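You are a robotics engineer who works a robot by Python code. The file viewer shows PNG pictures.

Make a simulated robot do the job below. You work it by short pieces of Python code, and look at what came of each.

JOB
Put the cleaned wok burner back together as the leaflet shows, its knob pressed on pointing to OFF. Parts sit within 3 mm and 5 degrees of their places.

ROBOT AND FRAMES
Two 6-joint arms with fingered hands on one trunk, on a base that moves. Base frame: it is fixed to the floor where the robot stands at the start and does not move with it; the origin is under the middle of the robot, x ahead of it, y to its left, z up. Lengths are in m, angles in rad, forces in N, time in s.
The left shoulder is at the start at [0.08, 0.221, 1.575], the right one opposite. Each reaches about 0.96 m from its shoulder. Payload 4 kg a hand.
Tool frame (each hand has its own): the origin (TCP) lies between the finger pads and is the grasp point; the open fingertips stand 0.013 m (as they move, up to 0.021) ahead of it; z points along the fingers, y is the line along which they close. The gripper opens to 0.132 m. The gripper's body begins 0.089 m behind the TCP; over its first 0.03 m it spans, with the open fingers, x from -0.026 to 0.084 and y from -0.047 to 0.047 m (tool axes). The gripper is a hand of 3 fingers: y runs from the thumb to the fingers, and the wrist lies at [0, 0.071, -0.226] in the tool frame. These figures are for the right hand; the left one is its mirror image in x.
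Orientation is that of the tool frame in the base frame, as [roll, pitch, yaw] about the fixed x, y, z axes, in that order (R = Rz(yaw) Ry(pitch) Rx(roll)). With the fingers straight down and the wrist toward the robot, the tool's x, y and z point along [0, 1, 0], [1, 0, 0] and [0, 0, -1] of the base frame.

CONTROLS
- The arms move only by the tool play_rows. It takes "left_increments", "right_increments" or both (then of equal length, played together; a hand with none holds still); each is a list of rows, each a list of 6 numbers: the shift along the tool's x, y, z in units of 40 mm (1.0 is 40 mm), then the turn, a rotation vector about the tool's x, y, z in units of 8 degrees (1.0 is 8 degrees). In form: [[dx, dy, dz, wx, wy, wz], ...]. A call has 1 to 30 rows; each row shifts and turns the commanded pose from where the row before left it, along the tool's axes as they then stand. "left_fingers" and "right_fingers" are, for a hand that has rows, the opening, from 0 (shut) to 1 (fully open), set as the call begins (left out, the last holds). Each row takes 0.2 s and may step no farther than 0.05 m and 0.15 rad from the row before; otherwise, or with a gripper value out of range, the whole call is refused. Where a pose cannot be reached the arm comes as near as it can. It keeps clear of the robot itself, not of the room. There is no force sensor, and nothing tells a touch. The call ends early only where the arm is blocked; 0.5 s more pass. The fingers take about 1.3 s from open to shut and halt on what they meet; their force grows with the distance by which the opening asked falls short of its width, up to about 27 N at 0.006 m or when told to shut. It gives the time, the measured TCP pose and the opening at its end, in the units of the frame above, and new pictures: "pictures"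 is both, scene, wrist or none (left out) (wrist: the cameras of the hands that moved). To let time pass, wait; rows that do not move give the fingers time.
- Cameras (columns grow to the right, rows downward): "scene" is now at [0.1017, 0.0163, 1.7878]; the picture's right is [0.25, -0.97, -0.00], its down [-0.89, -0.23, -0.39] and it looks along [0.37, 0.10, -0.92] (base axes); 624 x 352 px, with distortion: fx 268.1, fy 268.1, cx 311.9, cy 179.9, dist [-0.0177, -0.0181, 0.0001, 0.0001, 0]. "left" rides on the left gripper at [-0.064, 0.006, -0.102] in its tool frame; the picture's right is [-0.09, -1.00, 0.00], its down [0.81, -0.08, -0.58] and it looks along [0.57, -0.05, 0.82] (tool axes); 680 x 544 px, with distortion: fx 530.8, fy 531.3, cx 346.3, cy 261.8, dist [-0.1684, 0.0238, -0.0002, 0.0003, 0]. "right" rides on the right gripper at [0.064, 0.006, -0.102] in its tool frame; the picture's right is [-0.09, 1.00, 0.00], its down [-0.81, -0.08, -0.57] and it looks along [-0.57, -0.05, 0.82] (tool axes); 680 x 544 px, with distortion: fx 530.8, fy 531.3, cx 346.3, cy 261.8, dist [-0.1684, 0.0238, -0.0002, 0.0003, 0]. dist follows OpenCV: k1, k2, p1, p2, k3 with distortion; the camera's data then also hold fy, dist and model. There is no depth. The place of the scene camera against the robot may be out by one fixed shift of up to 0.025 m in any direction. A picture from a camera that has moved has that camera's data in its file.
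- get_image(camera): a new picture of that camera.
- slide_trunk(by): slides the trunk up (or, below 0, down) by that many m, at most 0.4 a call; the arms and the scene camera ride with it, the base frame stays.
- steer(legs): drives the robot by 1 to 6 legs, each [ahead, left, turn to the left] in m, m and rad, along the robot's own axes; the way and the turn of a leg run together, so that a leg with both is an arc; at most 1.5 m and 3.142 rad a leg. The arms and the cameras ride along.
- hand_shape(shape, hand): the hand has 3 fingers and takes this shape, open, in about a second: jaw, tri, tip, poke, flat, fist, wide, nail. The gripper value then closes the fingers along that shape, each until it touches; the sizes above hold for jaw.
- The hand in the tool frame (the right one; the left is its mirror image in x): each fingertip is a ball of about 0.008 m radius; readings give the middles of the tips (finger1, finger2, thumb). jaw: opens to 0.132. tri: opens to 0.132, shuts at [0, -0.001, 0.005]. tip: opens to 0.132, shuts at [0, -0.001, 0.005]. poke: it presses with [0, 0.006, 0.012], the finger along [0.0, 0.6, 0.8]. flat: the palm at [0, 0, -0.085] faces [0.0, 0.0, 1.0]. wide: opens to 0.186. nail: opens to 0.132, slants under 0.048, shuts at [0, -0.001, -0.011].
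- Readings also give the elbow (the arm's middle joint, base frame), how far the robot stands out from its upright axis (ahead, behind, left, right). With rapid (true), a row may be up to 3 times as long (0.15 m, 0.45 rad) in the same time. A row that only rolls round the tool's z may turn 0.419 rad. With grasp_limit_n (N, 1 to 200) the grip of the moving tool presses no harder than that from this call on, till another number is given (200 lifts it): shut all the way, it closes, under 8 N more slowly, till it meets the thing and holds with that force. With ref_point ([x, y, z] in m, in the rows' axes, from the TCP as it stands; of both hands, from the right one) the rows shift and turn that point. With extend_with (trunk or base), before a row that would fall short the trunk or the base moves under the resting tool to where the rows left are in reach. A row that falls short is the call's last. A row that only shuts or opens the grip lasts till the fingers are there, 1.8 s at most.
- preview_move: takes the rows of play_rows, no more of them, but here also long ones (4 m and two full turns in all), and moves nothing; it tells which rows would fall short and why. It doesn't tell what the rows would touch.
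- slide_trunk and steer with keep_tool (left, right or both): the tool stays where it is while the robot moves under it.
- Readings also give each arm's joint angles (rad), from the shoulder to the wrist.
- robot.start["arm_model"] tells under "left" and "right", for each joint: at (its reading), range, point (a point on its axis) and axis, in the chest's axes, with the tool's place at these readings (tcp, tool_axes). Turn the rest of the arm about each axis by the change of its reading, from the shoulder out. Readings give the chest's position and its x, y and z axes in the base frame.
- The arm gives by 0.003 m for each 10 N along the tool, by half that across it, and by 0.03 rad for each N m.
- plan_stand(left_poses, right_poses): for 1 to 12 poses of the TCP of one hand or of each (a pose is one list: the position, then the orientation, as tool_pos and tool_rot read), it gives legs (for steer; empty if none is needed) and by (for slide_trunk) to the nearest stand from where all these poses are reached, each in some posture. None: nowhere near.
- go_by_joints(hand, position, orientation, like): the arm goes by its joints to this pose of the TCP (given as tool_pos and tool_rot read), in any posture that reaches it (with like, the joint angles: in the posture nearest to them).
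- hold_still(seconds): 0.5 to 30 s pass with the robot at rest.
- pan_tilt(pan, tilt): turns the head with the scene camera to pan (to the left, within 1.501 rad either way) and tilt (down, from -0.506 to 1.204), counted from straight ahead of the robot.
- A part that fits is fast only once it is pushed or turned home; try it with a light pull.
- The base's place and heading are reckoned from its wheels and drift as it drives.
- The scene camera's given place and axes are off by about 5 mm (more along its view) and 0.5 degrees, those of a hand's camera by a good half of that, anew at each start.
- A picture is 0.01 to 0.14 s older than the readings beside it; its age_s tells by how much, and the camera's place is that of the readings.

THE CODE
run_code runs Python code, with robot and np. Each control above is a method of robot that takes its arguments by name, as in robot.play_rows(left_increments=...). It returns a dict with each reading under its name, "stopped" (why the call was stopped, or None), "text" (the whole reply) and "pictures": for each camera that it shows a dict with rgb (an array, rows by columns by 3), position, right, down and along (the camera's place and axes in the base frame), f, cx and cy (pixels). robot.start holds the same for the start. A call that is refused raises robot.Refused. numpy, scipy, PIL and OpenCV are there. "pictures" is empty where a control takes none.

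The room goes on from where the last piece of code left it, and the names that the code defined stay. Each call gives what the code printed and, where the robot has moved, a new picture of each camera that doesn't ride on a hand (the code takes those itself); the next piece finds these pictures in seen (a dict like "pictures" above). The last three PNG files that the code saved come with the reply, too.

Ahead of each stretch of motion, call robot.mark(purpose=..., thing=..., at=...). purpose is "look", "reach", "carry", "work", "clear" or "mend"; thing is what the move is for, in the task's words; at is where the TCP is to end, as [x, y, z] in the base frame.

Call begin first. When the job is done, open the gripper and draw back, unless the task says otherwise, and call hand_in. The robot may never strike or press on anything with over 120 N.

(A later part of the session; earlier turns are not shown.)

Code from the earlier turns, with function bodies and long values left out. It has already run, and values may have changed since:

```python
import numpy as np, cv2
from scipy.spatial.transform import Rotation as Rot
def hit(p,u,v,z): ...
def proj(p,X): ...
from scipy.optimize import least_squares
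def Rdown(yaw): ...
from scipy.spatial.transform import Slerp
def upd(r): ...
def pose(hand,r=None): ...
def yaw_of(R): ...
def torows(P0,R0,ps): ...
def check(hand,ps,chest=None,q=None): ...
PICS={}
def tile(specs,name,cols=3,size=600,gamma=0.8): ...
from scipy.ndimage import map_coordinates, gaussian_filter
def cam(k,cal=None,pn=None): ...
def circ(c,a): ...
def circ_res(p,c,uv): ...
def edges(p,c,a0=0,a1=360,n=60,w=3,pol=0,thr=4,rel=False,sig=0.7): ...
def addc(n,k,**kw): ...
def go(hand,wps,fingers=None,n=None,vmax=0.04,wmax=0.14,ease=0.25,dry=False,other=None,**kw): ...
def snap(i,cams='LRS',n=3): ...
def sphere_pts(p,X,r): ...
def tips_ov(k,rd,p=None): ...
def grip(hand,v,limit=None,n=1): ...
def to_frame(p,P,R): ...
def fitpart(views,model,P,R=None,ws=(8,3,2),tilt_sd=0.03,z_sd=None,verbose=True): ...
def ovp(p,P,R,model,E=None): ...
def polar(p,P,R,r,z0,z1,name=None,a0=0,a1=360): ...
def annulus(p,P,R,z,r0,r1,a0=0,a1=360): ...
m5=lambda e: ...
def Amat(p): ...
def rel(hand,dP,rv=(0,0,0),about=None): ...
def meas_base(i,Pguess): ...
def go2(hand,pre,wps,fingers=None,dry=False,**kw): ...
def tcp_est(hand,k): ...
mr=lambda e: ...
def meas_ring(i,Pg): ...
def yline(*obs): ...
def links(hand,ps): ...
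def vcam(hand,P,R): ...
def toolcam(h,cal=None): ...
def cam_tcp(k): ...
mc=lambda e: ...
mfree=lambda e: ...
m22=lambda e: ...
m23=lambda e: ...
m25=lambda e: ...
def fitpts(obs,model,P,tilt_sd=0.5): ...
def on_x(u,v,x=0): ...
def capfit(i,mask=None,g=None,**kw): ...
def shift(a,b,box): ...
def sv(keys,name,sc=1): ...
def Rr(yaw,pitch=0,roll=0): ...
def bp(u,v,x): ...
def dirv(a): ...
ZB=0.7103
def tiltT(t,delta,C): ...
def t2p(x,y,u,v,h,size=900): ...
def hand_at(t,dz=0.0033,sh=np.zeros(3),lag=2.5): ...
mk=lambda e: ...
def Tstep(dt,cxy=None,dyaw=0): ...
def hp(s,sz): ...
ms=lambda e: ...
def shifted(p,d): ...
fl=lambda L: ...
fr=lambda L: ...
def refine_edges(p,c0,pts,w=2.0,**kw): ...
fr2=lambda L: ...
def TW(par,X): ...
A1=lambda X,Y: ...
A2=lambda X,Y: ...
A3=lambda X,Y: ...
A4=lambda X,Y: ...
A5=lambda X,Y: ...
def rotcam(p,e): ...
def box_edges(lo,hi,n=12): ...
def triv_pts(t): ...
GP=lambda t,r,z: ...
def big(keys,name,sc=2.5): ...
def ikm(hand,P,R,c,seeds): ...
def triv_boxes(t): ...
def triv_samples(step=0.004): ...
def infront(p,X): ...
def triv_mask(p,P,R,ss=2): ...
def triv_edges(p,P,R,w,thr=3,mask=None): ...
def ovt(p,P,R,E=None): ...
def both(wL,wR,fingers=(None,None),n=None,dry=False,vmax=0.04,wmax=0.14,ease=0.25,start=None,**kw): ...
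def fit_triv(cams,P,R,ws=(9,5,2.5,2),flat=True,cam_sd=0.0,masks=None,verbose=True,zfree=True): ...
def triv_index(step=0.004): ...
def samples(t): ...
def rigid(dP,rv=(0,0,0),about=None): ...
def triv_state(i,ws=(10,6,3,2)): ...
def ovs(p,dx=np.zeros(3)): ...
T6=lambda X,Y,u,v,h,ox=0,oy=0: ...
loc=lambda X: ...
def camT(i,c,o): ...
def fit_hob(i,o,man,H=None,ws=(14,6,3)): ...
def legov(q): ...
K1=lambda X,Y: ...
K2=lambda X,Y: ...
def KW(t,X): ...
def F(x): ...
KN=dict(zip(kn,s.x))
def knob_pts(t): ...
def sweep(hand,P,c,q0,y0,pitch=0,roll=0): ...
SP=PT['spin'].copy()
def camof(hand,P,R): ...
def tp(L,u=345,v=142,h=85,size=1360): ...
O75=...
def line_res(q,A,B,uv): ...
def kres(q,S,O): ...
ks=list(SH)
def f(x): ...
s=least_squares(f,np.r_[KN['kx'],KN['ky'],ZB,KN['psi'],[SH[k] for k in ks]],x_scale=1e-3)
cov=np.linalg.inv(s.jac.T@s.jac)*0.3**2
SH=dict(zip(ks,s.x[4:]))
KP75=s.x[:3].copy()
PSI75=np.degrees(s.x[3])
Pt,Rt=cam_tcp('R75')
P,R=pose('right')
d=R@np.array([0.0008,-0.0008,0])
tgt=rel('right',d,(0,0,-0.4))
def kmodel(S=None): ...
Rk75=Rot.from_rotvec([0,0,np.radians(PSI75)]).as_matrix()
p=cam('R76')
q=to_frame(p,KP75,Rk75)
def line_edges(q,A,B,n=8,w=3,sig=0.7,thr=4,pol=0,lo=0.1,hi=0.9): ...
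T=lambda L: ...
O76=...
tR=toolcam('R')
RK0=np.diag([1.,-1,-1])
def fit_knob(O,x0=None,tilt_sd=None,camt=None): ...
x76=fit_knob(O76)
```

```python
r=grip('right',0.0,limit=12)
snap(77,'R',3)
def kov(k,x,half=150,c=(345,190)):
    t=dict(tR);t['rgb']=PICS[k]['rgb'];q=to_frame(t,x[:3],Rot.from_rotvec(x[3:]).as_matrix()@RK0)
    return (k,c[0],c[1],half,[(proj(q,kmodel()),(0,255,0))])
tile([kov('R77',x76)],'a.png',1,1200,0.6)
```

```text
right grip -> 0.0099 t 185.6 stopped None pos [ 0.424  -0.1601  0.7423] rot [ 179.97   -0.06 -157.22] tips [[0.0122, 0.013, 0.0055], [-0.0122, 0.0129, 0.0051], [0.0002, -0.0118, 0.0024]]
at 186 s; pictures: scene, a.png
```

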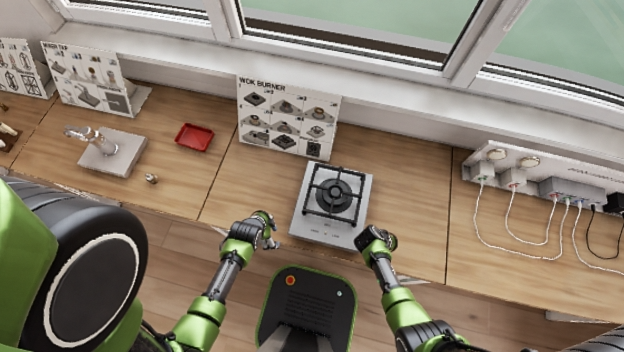

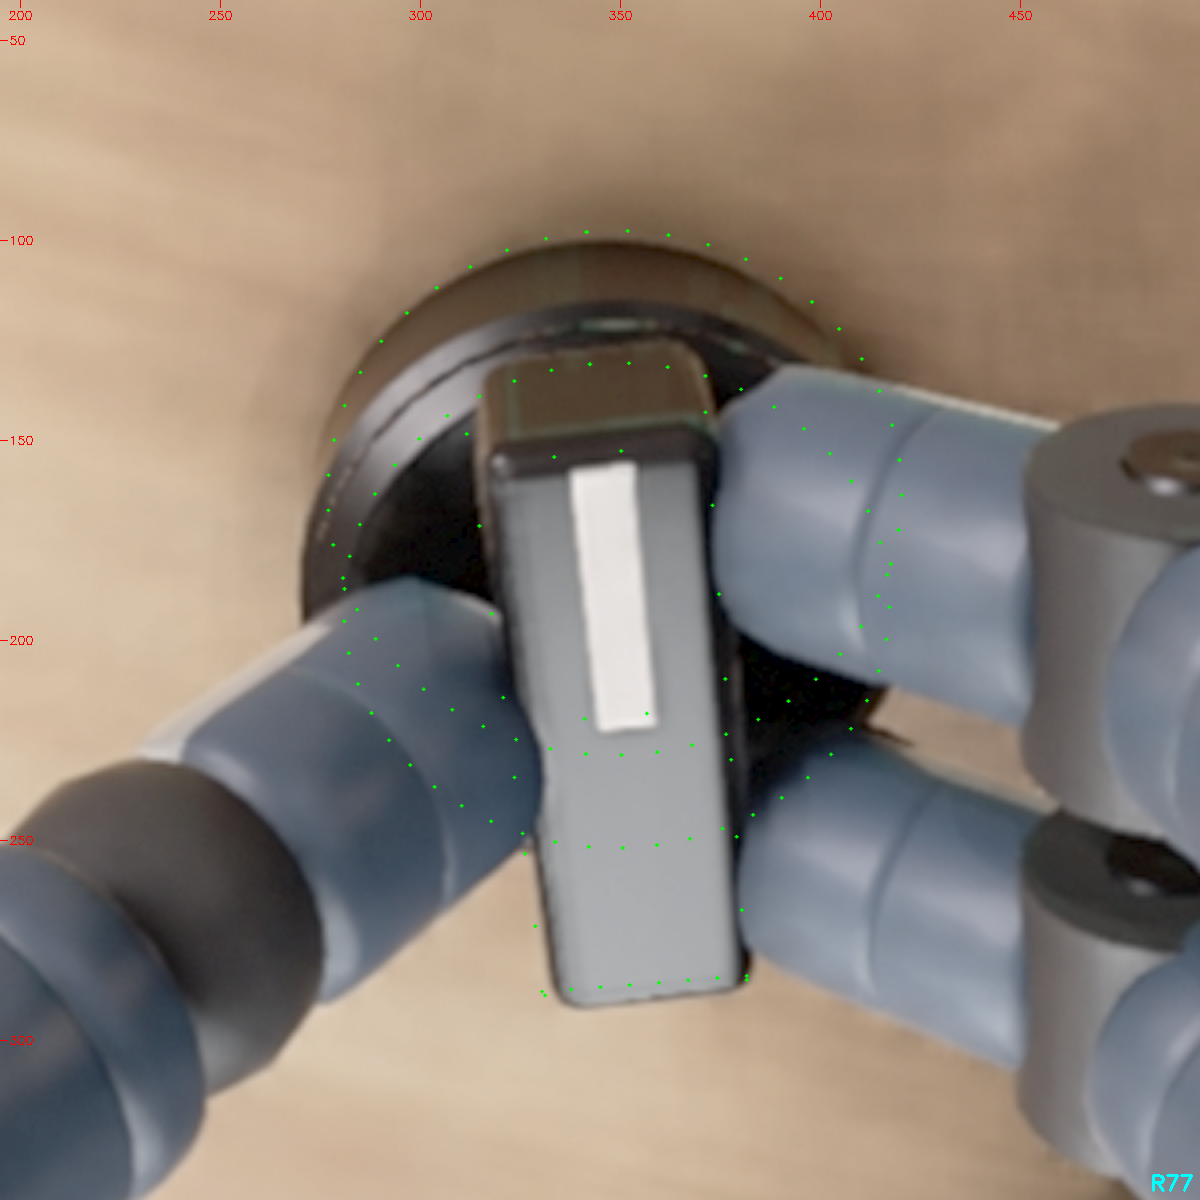

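```python
O77=dict(bot=T([(610,240),(500,262),(400,330),(345,395),(720,260),(820,325)]),
 up=T([(610,300),(500,318),(400,380),(720,316),(302,580)]),
 top=T([(348,570),(372,495),(430,433)]),
 bl=T([(539,850),(549,950)]),br=T([(750,940)]),
 near=T([(540,476),(660,463)]),far=T([(600,1004),(710,992)]),
 mark=T([(570,470),(635,462),(659,726),(598,732)]))
x77=fit_knob(O77)
tile([kov('R77',x77)],'a.png',1,1200,0.5)
```

```text
knob bottom in tool mm [-0.3  -0.51 30.34] rot deg [ 2.6  -0.06  0.02] sd [0.08 0.07 0.18] [0.16 0.12 0.15] rms 0.74
at 186 s; pictures: a.png
```

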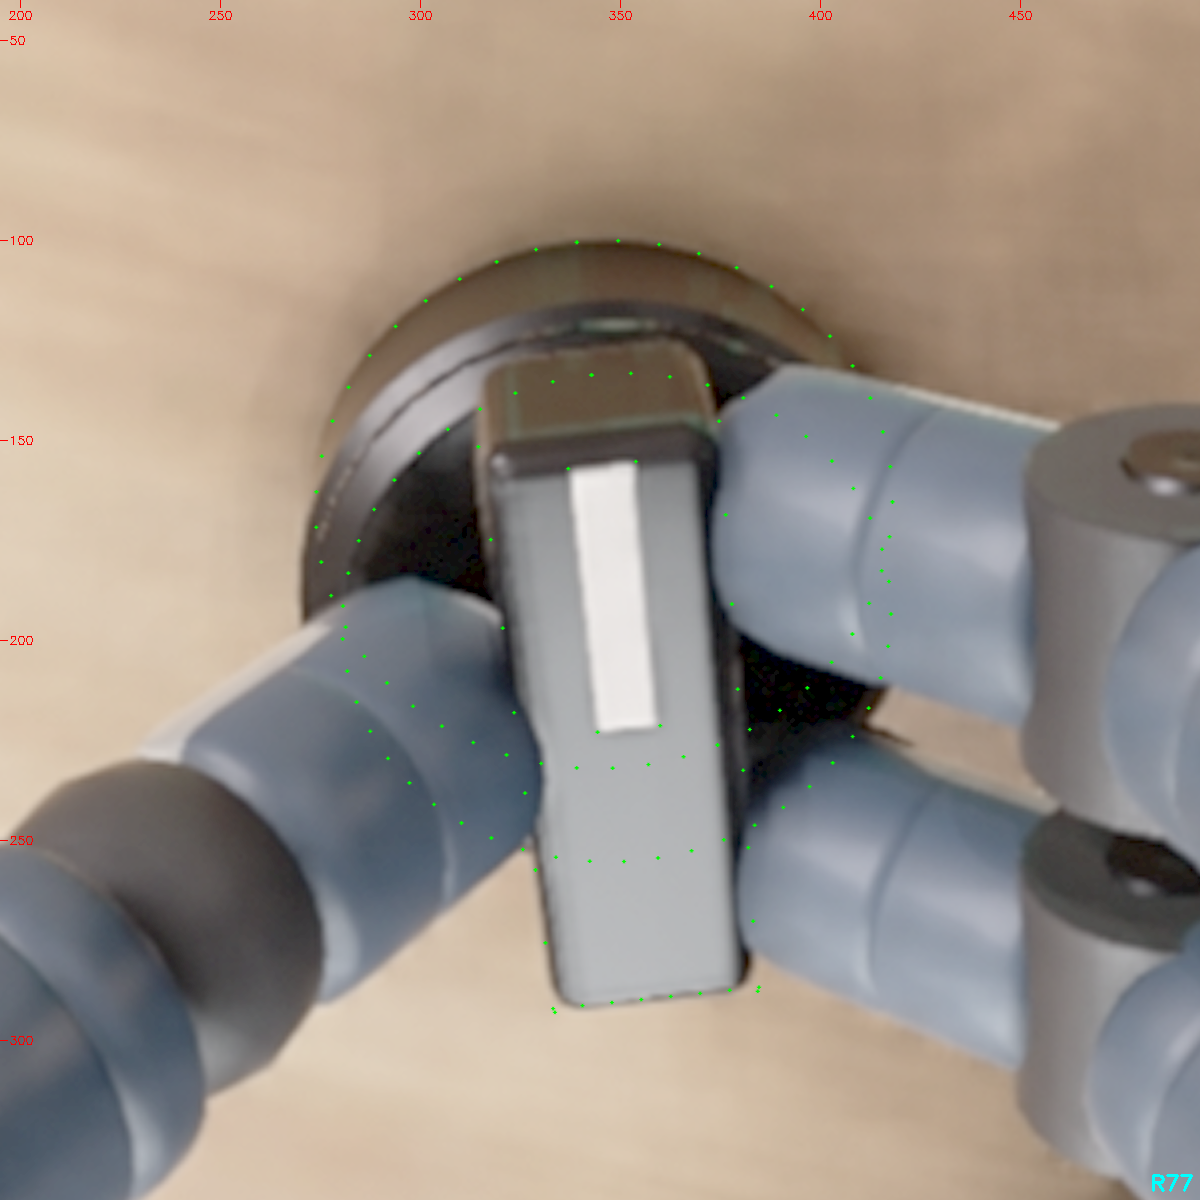

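```python
def Rz(a): return Rot.from_rotvec([0,0,np.radians(a)]).as_matrix()
def tool_for(x,Pk,psi):
    """tool pose that puts the knob's bottom centre at Pk, upright, mark heading psi"""
    Rkt=Rot.from_rotvec(x[3:]).as_matrix()@RK0
    R=Rz(psi)@Rkt.T;return np.array(Pk)-R@x[:3],R
Ph,Rh=tool_for(x77,SP+[0,-0.033,0.011],0.25)
print(Ph,yaw_of(Rh))
P0,R0=pose('right');y0=yaw_of(R0)%360;y1=yaw_of(Rh)
N=30
v=np.r_[0.05,0.25,0.55,0.85,np.ones(N-7),0.8,0.5,0.2];u=np.cumsum(v)/v.sum()
def ss(t): t=np.clip(t,0,1);return t*t*(3-2*t)
Q0=Rdown(y0).T@R0;Q1=Rdown(y1).T@Rh;sl=Slerp([0,1],Rot.from_matrix([Q0,Q1]))
ps=[]
for i in range(N):
    k=i+1;P=P0.copy()
    P[2]=P0[2]+(0.820-P0[2])*ss(k/10)+(Ph[2]-0.820)*ss((k-18)/12)
    P[:2]=P0[:2]+(Ph-P0)[:2]*ss((k-6)/24)
    ps.append((P,Rdown(y0+(y1-y0)*u[i])@sl(u[i]).as_matrix()))
rows=torows(P0,R0,ps);print(np.linalg.norm(np.array(rows)[:,3:],axis=1).max()*np.radians(8))
check('right',ps);print(robot.preview_move(right_increments=rows)['text'])
t=camof('right',Ph,Rh);print(proj(t,np.array([SP,SP-[0,0,0.016]])))
```

```text
[0.42649509 0.00662652 0.82464222] 0.2763184936143062
0.13491195713488321
right 0 [ 0.424 -0.16   0.744] -158 [-0.41 -0.12  0.    1.07 -0.79 -1.12 -1.13] 0.0
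right 3 [ 0.424 -0.16   0.77 ] -170 [-0.4  -0.14  0.    1.18 -0.7  -1.31 -1.06] 0.0
right 6 [ 0.424 -0.159  0.803] 166 [-0.36 -0.13  0.    1.29 -0.55 -1.59 -0.86] 0.0
right 9 [ 0.424 -0.148  0.82 ] 143 [-0.32 -0.09  0.    1.31 -0.38 -1.79 -0.58] 0.0
right 12 [ 0.425 -0.126  0.82 ] 120 [-0.31 -0.05  0.    1.26 -0.14 -1.88 -0.21] 0.0
right 15 [ 0.425 -0.097  0.82 ] 97 [-0.31 -0.03  0.    1.24  0.13 -1.88  0.19] 0.0
right 18 [ 0.425 -0.066  0.82 ] 74 [-0.33 -0.03  0.    1.25  0.38 -1.78  0.58] 0.0
right 21 [ 0.426 -0.037  0.821] 51 [-0.37 -0.06  0.    1.28  0.57 -1.59  0.96] 0.0
right 24 [ 0.426 -0.012  0.823] 27 [-0.42 -0.1   0.    1.33  0.68 -1.34  1.31] 0.0
right 27 [0.426 0.003 0.824] 6 [-0.48 -0.14  0.    1.38  0.7  -1.08  1.66] 0.0
right 29 [0.426 0.007 0.825] 0 [-0.5  -0.15  0.    1.39  0.69 -1.01  1.75] 0.0
every row is in reach
right fingertips at the last pose, as now bent (base frame): [[0.438, -0.007, 0.82], [0.414, -0.007, 0.82], [0.426, 0.018, 0.82]]
[[233.74490528 166.63369703]
 [240.35764774 145.88778656]]
at 186 s; pictures: scene
```

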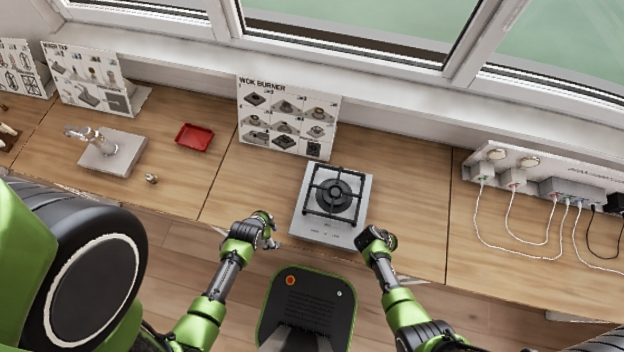

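```python
robot.mark(purpose='carry',thing='knob',at=[0.426,0.039,0.80])
r=upd(robot.play_rows(right_increments=rows))
P,R=pose('right');print(r['time'],r['stopped'],P,((P-Ph)*1e3).round(1),np.degrees(Rot.from_matrix(R@Rh.T).as_rotvec()).round(2),r['right_grip_width'],r['right_fingertips'],r['right_joint angles'],r['chest position'])
snap(78,'LR',4)
pl=cam('L78');uvl=proj(pl,(SP+[0,-0.015,0.015])[None])[0]
tile([('R78',340,272,340),kov('R78',x77,130,(320,190)),('L78',340,272,340),('L78',uvl[0],uvl[1],70)],'a.png',2,750,0.7)
```

```text
192.0 None [0.4255 0.007  0.8239] [-1.   0.4 -0.7] [-0.13 -0.05  0.01] 0.0091 [[0.0122, 0.013, 0.0055], [-0.0122, 0.0129, 0.0051], [0.0008, -0.0117, 0.0043]] [-0.511, -0.161, 0.0, 1.4, 0.677, -1.005, 1.766] [0.0942, 0.0278, 1.5774]
at 192 s; pictures: scene, a.png
```

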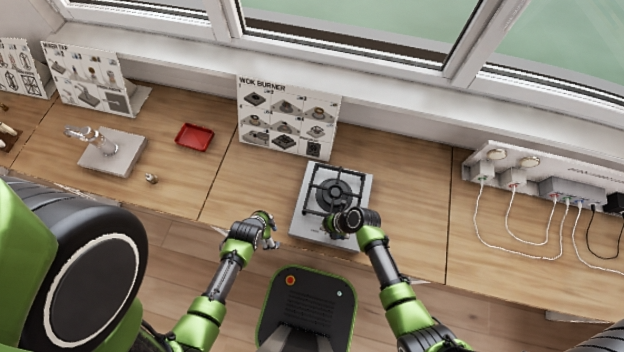

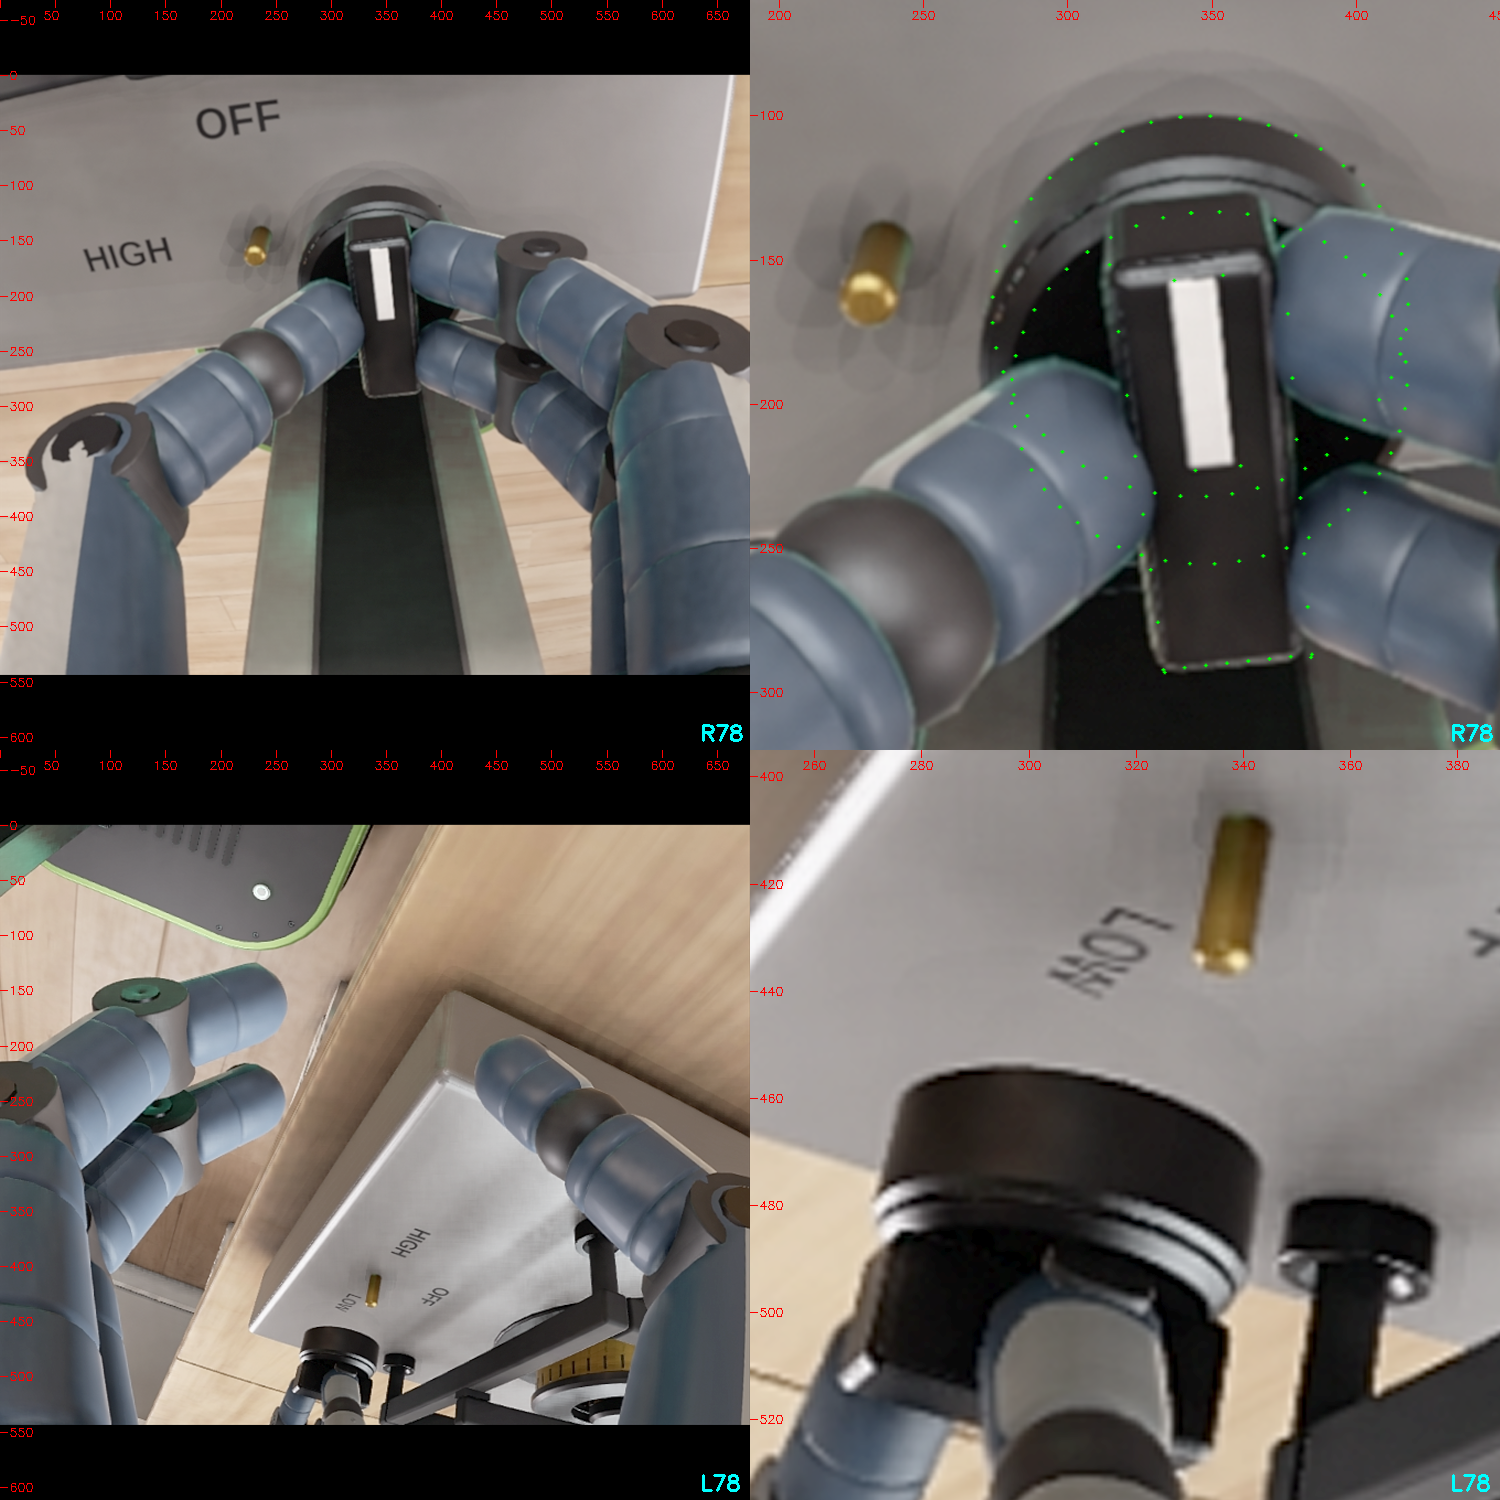

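```python
tile([('R78',345,190,150)],'a.png',1,1200,0.55)
tile([('R78',234,154,25),('L78',338,422,25),('R78',214,41,50),('L78',307,485,45)],'b.png',2,750,0.7)
```

```text
at 192 s; pictures: a.png, b.png
```

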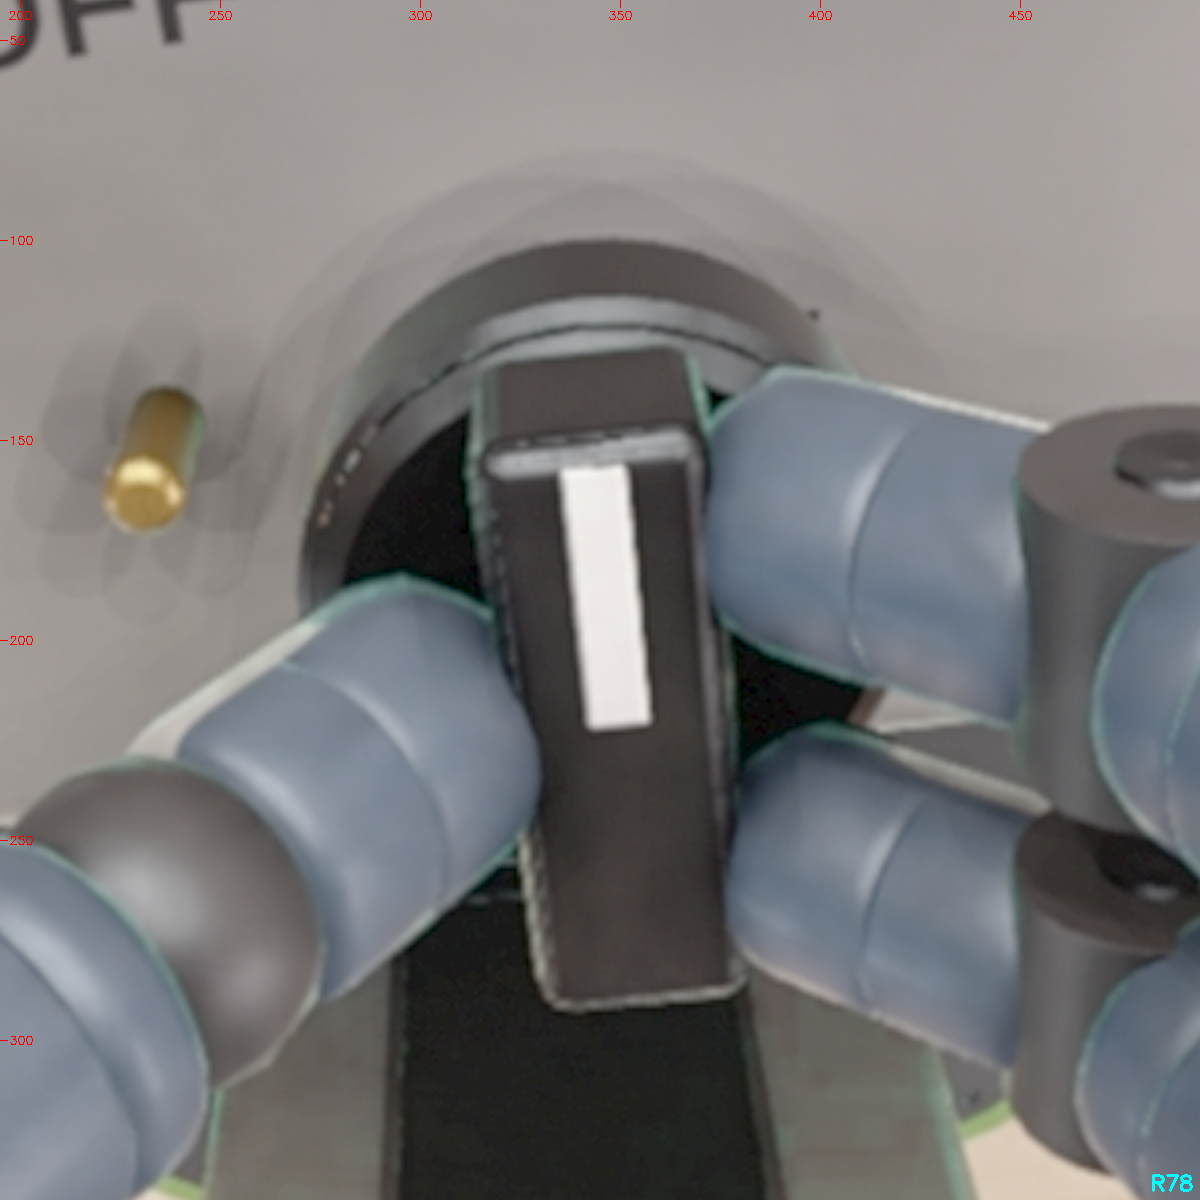

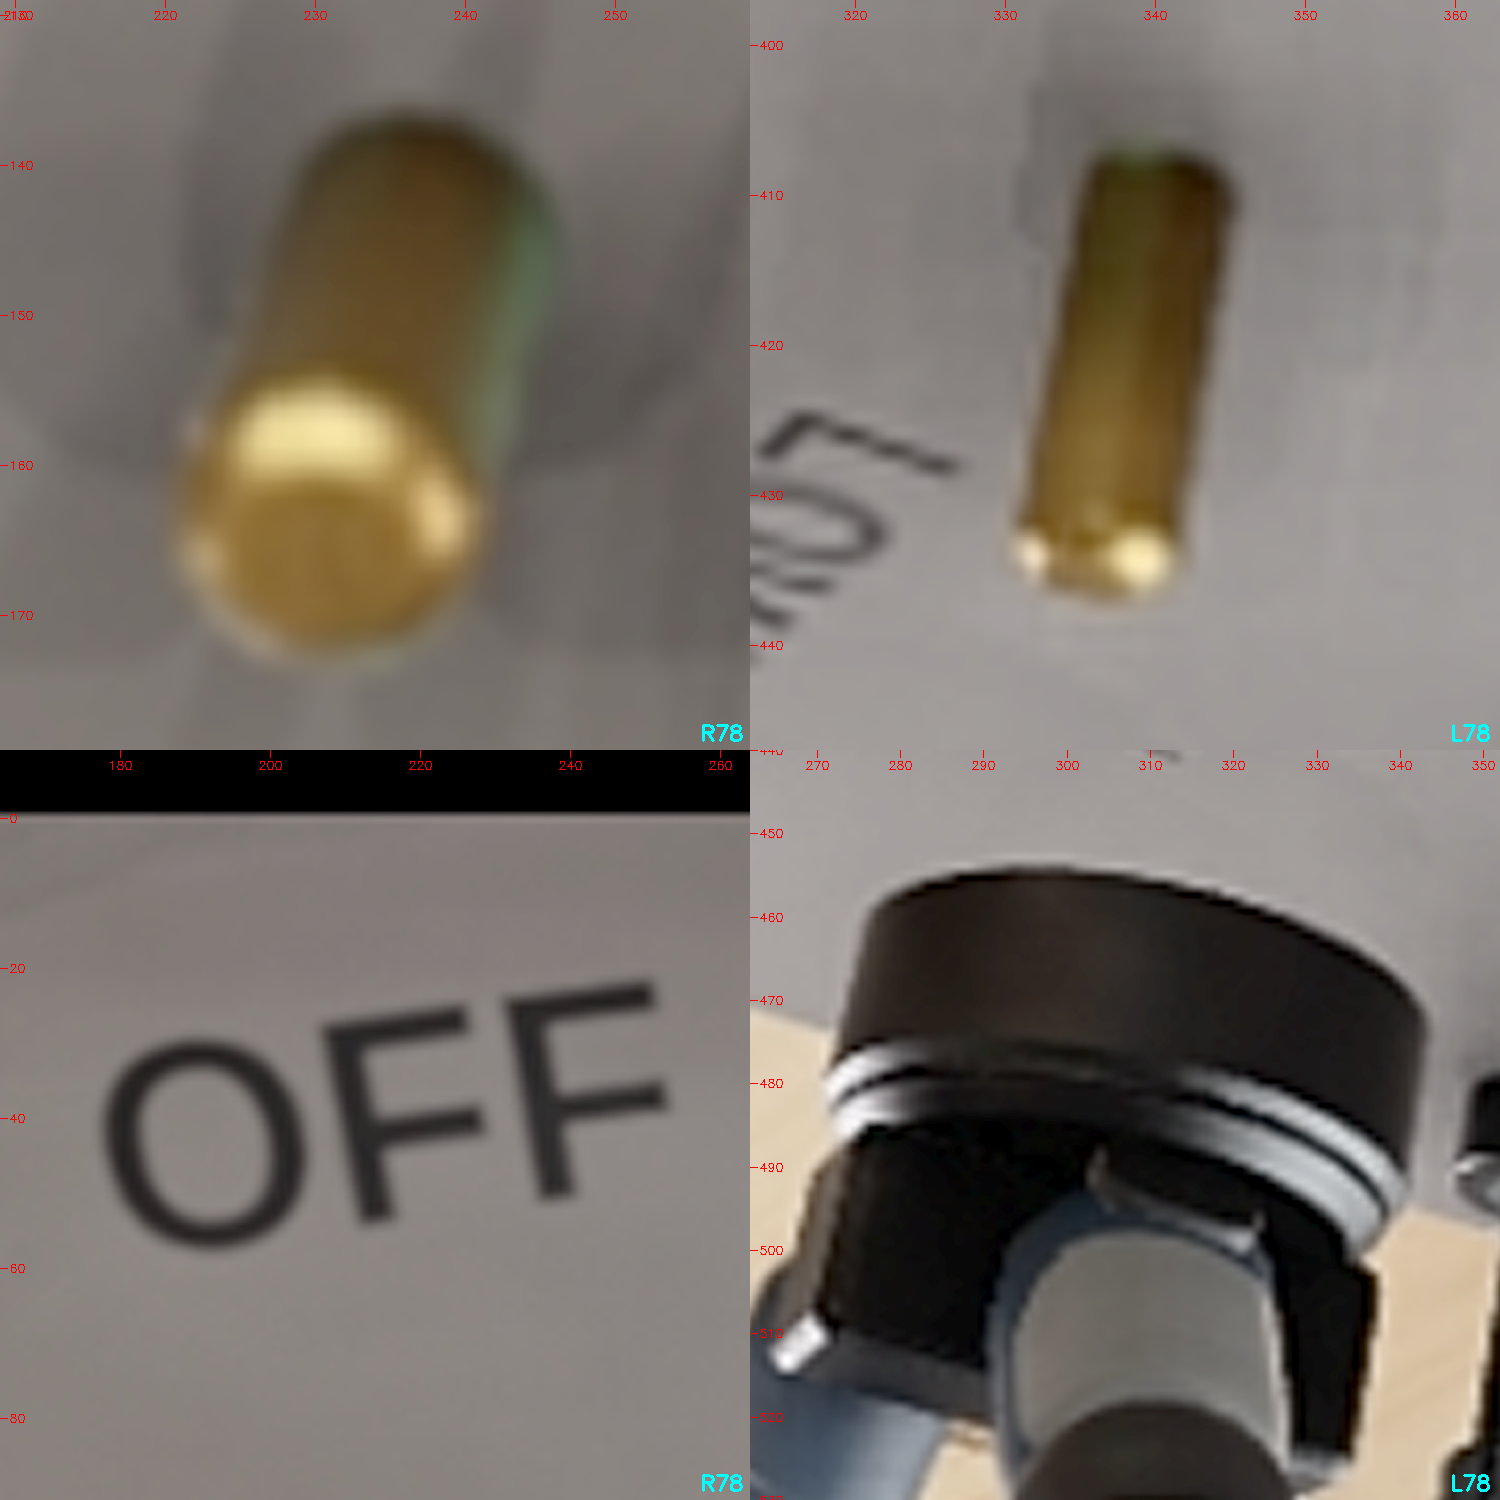

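```python
O78=dict(bot=T([(610,238),(500,259),(400,328),(720,256),(790,300)]),
 up=T([(610,297),(500,314),(720,314),(300,575)]),
 top=T([(345,580),(372,495),(430,430)]),
 bl=T([(523,880),(536,975)]),br=T([(746,965)]),
 near=T([(520,478),(660,464)]),far=T([(600,1007),(710,996)]),
 mark=T([(560,470),(626,463),(653,723),(589,731)]))
x78=fit_knob(O78)
pR=cam('R78');pL=cam('L78');Pt,Rt=cam_tcp('R78')
spR=np.array([230.5,166.5]);spL=np.array([336.0,435.1])
baseR=tp([(420,110),(330,138),(500,140),(552,210),(295,200)],234,154,25,750)
baseL=tp([(380,148),(440,155),(482,185),(345,160)],338,422,25,750)
botL=tp([(150,138+0),(200,122),(290,114),(400,127),(500,160),(600,205),(660,245)],307,485,45,750)
def side_res(q,r,z0,z1,uv):
    """distance of pixels from the nearer silhouette line of a cylinder about z"""
    c=q['position'][:2];D=np.linalg.norm(c);a0=np.arctan2(c[1],c[0]);da=np.arccos(r/D)
    rs=[line_res(q,[r*np.cos(a),r*np.sin(a),z0],[r*np.cos(a),r*np.sin(a),z1],uv) for a in(a0+da,a0-da)]
    return np.where(np.abs(rs[0])<np.abs(rs[1]),rs[0],rs[1])
sideL=tp([(112,190),(92,270),(674,310),(662,400)],307,485,45,750)
ssL=tp([(322,250),(282,470),(478,270),(440,480)],338,422,25,750)
def fj(x):
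    xk=x[:6];S=x[6:9];h,rr=x[9:11];dl=x[11:14]
    Pk=Pt+Rt@xk[:3];Rk=Rt@Rot.from_rotvec(xk[3:]).as_matrix()@RK0
    L=shifted(pL,dl);qL_=to_frame(L,Pk,Rk)
    return np.r_[kres(to_frame(pR,Pk,Rk),SH,O78),proj(pR,S[None])[0]-spR,proj(L,S[None])[0]-spL,
      circ_res(pR,[S[0],S[1],S[2]-h,rr],baseR),circ_res(L,[S[0],S[1],S[2]-h,rr],baseL),side_res(to_frame(L,S,np.eye(3)),rr,-h,0,ssL),
      circ_res(qL_,[0,0,0,SH['rs']],botL),side_res(qL_,SH['rs'],0,SH['zr'],sideL),dl/0.002*0.4]
s=least_squares(fj,np.r_[x78,SP,0.016,0.003,0,0,0],x_scale=[1e-3]*3+[1e-2]*3+[1e-3]*8)
x=s.x;print(s.fun.round(1))
xk=x[:6];S=x[6:9]
Pk=Pt+Rt@xk[:3];Rk=Rt@Rot.from_rotvec(xk[3:]).as_matrix()@RK0
print('in tool',(xk[:3]*1e3).round(2),np.degrees(xk[3:]).round(2),'spindle',S.round(4),x[9:11].round(4),'dl',(x[11:]*1e3).round(1))
print('knob',Pk.round(4),'axis tilt',np.degrees(Rk[:2,2]).round(2),'psi',yaw_of(Rk),'spindle-knob mm',((S-Pk)*1e3).round(2),'tcp',Pt.round(4))
off=hit(pR,*tp([(385,368)],214,41,50,750)[0],S[2]-x[9]);print('OFF',off,np.degrees(np.arctan2(*(off-S)[1::-1])))
a,b=[hit(pR,*u,S[2]-x[9]) for u in tp([(325,276),(652,232)],214,41,50,750)];print('text dir',np.degrees(np.arctan2(*(b-a)[1::-1]))+90)
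X78=x.copy()
tile([('L78',315,460,70,[(proj(to_frame(shifted(pL,x[11:]),Pk,Rk),kmodel()),(0,255,0))])],'a.png',1,900,0.7)
```

```text
knob bottom in tool mm [ 0.04 -0.26 29.65] rot deg [ 1.12 -0.1   0.55] sd [0.08 0.09 0.18] [0.18 0.12 0.14] rms 0.67
[-0.1  0.2  1.4 -0.5  0.9 -0.4 -1.  -0.2 -0.2  0.9 -0.9 -1.3  0.6  0.4 -0.2  0.7  0.2  0.7  0.1 -0.1 -0.6  0.4 -0.3 -0.7  1.2 -0.5  0.5 -0.6  0.
 -0.2 -0.2  0.4  0.1  0.4 -0.1 -0.1  0.8  1.2 -1.3 -1.1  0.1  0.1  0.5  0.3 -0.4 -0.5 -0.6 -0.3  0.7  1.   0.4  0.4  0.2 -0.5 -0.3 -0.3 -0.3 -0. ]
in tool [ 0.01 -0.26 29.73] [ 1.13 -0.07  0.55] spindle [0.4261 0.0391 0.7856] [0.0173 0.0027] dl [-1.6 -1.3 -0.1]
knob [0.4254 0.0052 0.7955] axis tilt [-0.02  1.67] psi -0.32200215573193147 spindle-knob mm [ 0.69 33.89 -9.93] tcp [0.4253 0.0064 0.8252]
OFF [0.45915155 0.03939803 0.76826653] 0.5852958388992762
text dir -0.15846719536286002
at 192 s; pictures: a.png
```

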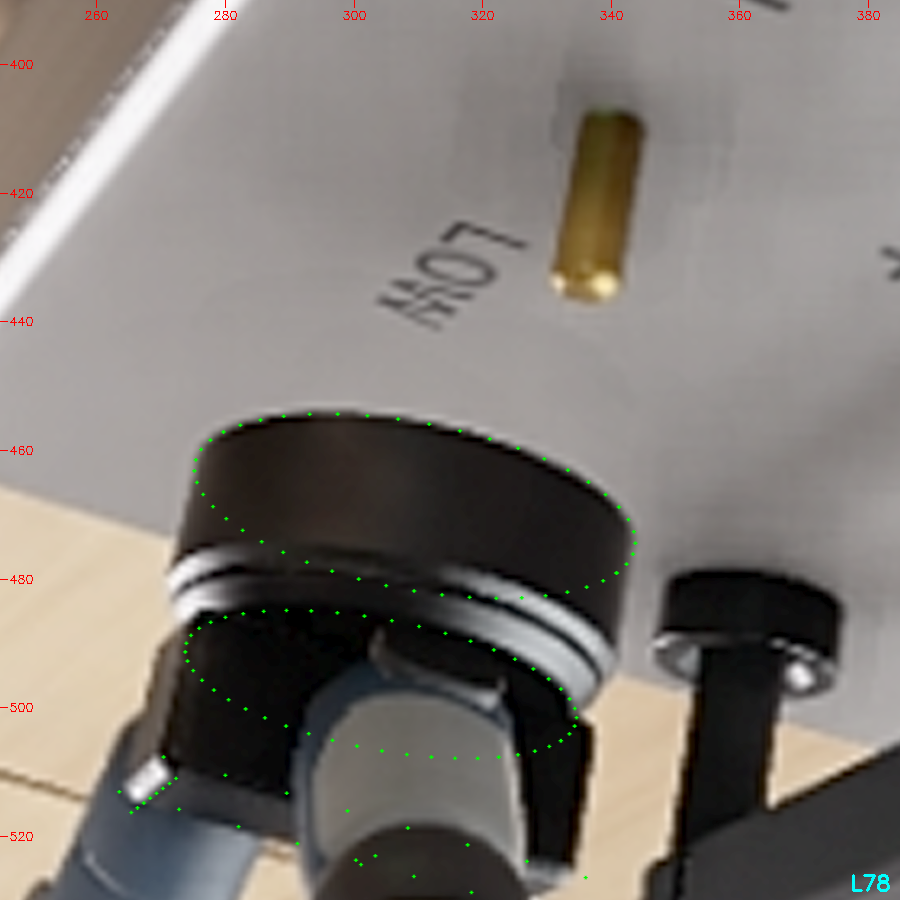

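```python
P,R=pose('right');Kb=P+R@xk[:3]
d=S-Pk+[0,0,0.0035]
tgt=rel('right',d,(1.45,0,0.55),about=Kb)
mid=rel('right',d*[0.7,0.7,0.35],(1.1,0,0.4),about=Kb)
r=go('right',[mid,tgt],n=5)
snap(79,'LR',4)
Pt9,Rt9=cam_tcp('R79');Pk9=Pt9+Rt9@xk[:3];Rk9=Rt9@Rot.from_rotvec(xk[3:]).as_matrix()@RK0
print(Pk9,(S-Pk9)*1e3,np.degrees(Rk9[:2,2]),yaw_of(Rk9))
L=shifted(pL,X78[11:]);L['rgb']=PICS['L79']['rgb']
tile([('L79',335,445,55,[(proj(to_frame(L,S+[0,0,0.0035],Rz(0.25)),kmodel()),(0,255,0))]),kov('R79',xk,170,(345,170))],'a.png',2,800,0.7)
```

```text
right rows 5 t 193.4 stopped None pos [0.4248 0.0389 0.8176] err mm [-1.4 -1.2  0.1] rot err deg [ 0.1   0.07 -0.09] yaw 0.7 grip 0.0091
 tips [[0.0122, 0.013, 0.0055], [-0.0122, 0.0129, 0.0051], [0.0008, -0.0117, 0.0043]] q [-0.585, -0.112, 0.0, 1.326, 0.712, -0.942, 1.789] chest [0.0944, 0.028, 1.5774]
[0.42550147 0.03909564 0.788693  ] [ 0.57463118 -0.03550448 -3.10072626] [0.09455367 0.0995363 ] 0.1144385392061807
at 193 s; pictures: scene, a.png
```

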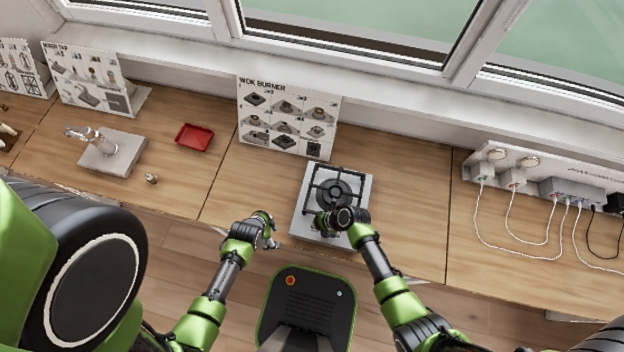

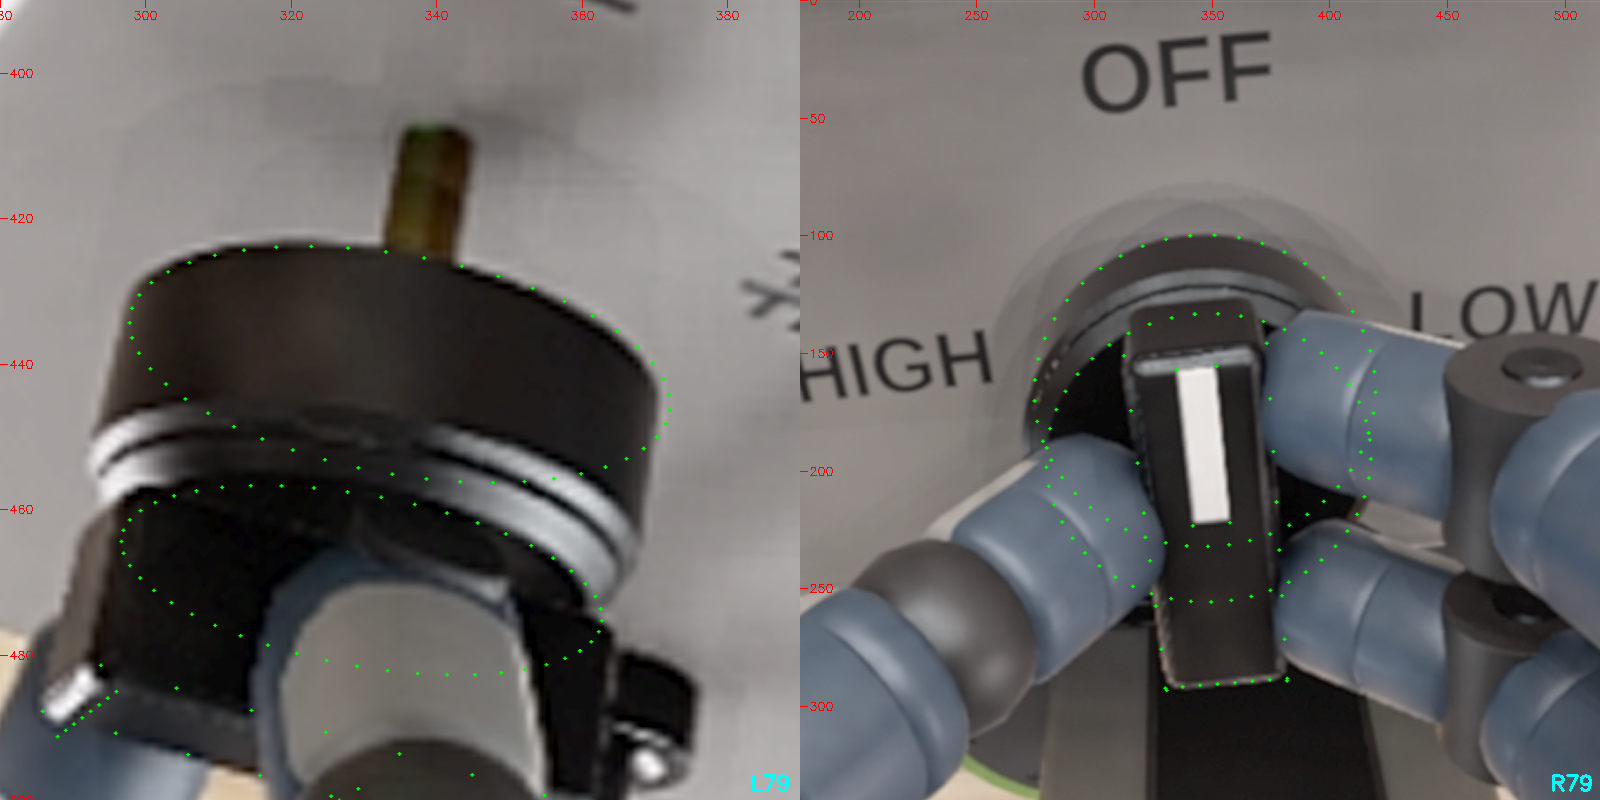

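```python
ZH=S[2]-X78[9]
def ortho(p,z,xr=(0.39,0.48),yr=(-0.03,0.10),res=2e-4):
    xs=np.arange(xr[1],xr[0],-res);ys=np.arange(yr[1],yr[0],-res)
    X,Y=np.meshgrid(xs,ys,indexing='ij');uv=proj(p,np.c_[X.ravel(),Y.ravel(),np.full(X.size,z)]).astype(np.float32).reshape(*X.shape,2)
    return cv2.remap(p['rgb'].astype(np.float32),uv[...,0],uv[...,1],cv2.INTER_CUBIC)
def text_shift(k,ref='R78',boxes=(('OFF',0.451,0.467,0.025,0.053),('HIGH',0.419,0.433,0.062,0.084))):
    out=[]
    for nm,x0,x1,y0,y1 in boxes:
        a=ortho(cam(ref),ZH,(x0,x1),(y0,y1),1e-4).mean(2);b=ortho(cam(k),ZH,(x0-0.004,x1+0.004),(y0-0.004,y1+0.004),1e-4).mean(2)
        m=cv2.matchTemplate(b,a,cv2.TM_CCOEFF_NORMED);i,j=np.unravel_index(m.argmax(),m.shape)
        out.append([-(i-40)*1e-4,-(j-40)*1e-4]);print(nm,np.array(out[-1])*1e3,m.max().round(2))
    return np.array(out)
sh=text_shift('R79')
# knob in the left picture
pl9=dict(L);e=edges(pl9,[*S[:2],S[2]+0.0035,SH['rs']],100,260,40,w=3,rel=True)
sl_=[]
c=L['position'][:2]-S[:2];a0=np.arctan2(c[1],c[0]);da=np.arccos(0.02/np.linalg.norm(c))
for a in(a0+da,a0-da):
    A=S+[0.02*np.cos(a),0.02*np.sin(a),0.005];sl_.append(line_edges(L,A,A+[0,0,0.008],5,w=3))
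sl_=np.vstack(sl_)
def fl(v,dy=0):
    q=to_frame(L,S+[v[0],dy,v[1]],np.eye(3));return np.r_[circ_res(q,[0,0,0,SH['rs']],e),side_res(q,SH['rs'],0,SH['zr'],sl_)]
s=least_squares(fl,[0,0.0035],x_scale=1e-3);print('left: knob-spindle dx,dz mm',s.x*1e3,s.fun.std())
# same measure in L78 for bias
L8=shifted(pL,X78[11:]);e8=edges(L8,[*Pk,SH['rs']],100,260,40,w=3,rel=True);sl8=[]
c=L['position'][:2]-Pk[:2];a0=np.arctan2(c[1],c[0]);da=np.arccos(0.02/np.linalg.norm(c))
for a in(a0+da,a0-da):
    A=Pk+[0.02*np.cos(a),0.02*np.sin(a),0.002];sl8.append(line_edges(L8,A,A+[0,0,0.008],5,w=3))
sl8=np.vstack(sl8)
s8=least_squares(lambda v:np.r_[circ_res(to_frame(L8,Pk+[v[0],0,v[1]],Rk),[0,0,0,SH['rs']],e8),side_res(to_frame(L8,Pk+[v[0],0,v[1]],Rk),SH['rs'],0,SH['zr'],sl8)],[0,0],x_scale=1e-3);print('bias78',s8.x*1e3)
for k in['L78','L79']:
    Lk=dict(L);Lk['rgb']=PICS[k]['rgb'];c=L['position'][:2]-S[:2];a0=np.arctan2(c[1],c[0]);ee=[]
    for a in(a0+np.pi/2,a0-np.pi/2):
        A=S+[0.0027*np.cos(a),0.0027*np.sin(a),-0.0165];ee.append(line_edges(Lk,A,A+[0,0,0.007],5,w=2.5))
    print(k,np.vstack(ee).mean(0))
```

```text
OFF [-0.2 -0.2] 0.97
HIGH [-0.1 -0.2] 0.9
left: knob-spindle dx,dz mm [-0.71467418  3.44247841] 0.4377618951801201
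bias78 [-0.12375098 -0.08442767]
L78 [339.65979972 413.12355261]
L79 [339.45291085 413.08755954]
at 193 s; pictures: none, as the robot has not moved
```

```python
robot.mark(purpose='work',thing='knob',at=[0.426,0.039,0.797])
r=go2('right',[rel('right',[0.00045,-0.0002,-0.0012]),rel('right',[0.0005,-0.0002,-0.0035]),rel('right',[0.0005,-0.0002,-0.0065])],[rel('right',[0.0005,-0.0002,-0.0105])],n=2)
def knob_left(k,dz0,show=True):
    Lk=dict(L);Lk['rgb']=PICS[k]['rgb'];v=np.array([0,dz0])
    for it,w in enumerate((7,3)):
        C=S+[v[0],0,v[1]]
        e=edges(Lk,[*C,SH['rs']],105,255,40,w=w,rel=True,pol=1)
        c=Lk['position'][:2]-S[:2];a0=np.arctan2(c[1],c[0]);da=np.arccos(0.02/np.linalg.norm(c));sl_=[]
        for a in(a0+da,a0-da):
            A=C+[0.02*np.cos(a),0.02*np.sin(a),0.002];sl_.append(line_edges(Lk,A,A+[0,0,0.008],5,w=3))
        sl_=np.vstack(sl_)
        def fl(v):
            q=to_frame(Lk,S+[v[0],0,v[1]],np.eye(3));return np.r_[circ_res(q,[0,0,0,SH['rs']],e),side_res(q,SH['rs'],0,SH['zr'],sl_)]
        s=least_squares(fl,v,x_scale=1e-3,loss='soft_l1',f_scale=0.5);v=s.x
    print(k,'knob-spindle top dx,dz mm',(v*1e3).round(2),'gap to hob',round((S[2]+v[1]-ZH)*1e3,2),'rms',s.fun.std().round(2),len(e))
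    return v,(k,335,425,55,[(proj(to_frame(Lk,S+[v[0],0,v[1]],Rz(0.25)),kmodel()),(0,255,0))])
snap(80,'LR',4)
v,sp=knob_left('L80',-0.006)
tile([sp,kov('R80',xk,170,(345,170))],'a.png',2,800,0.7)
print(cam_tcp('R80')[0]-Pt9)
```

```text
right rows 5 t 195.0 stopped None pos [0.4289 0.0394 0.8071] err mm [3.6 0.7 0. ] rot err deg [ 0.  0. -0.] yaw 0.7 grip 0.0091
 tips [[0.0122, 0.013, 0.0055], [-0.0122, 0.0129, 0.0051], [0.0008, -0.0117, 0.0043]] q [-0.581, -0.094, 0.0, 1.274, 0.73, -0.918, 1.756] chest [0.0943, 0.0279, 1.5774]
L80 knob-spindle top dx,dz mm [ 0.38 -7.11] gap to hob 10.21 rms 0.34 40
[ 0.00113186 -0.00217288 -0.0105655 ]
at 195 s; pictures: scene, a.png
```

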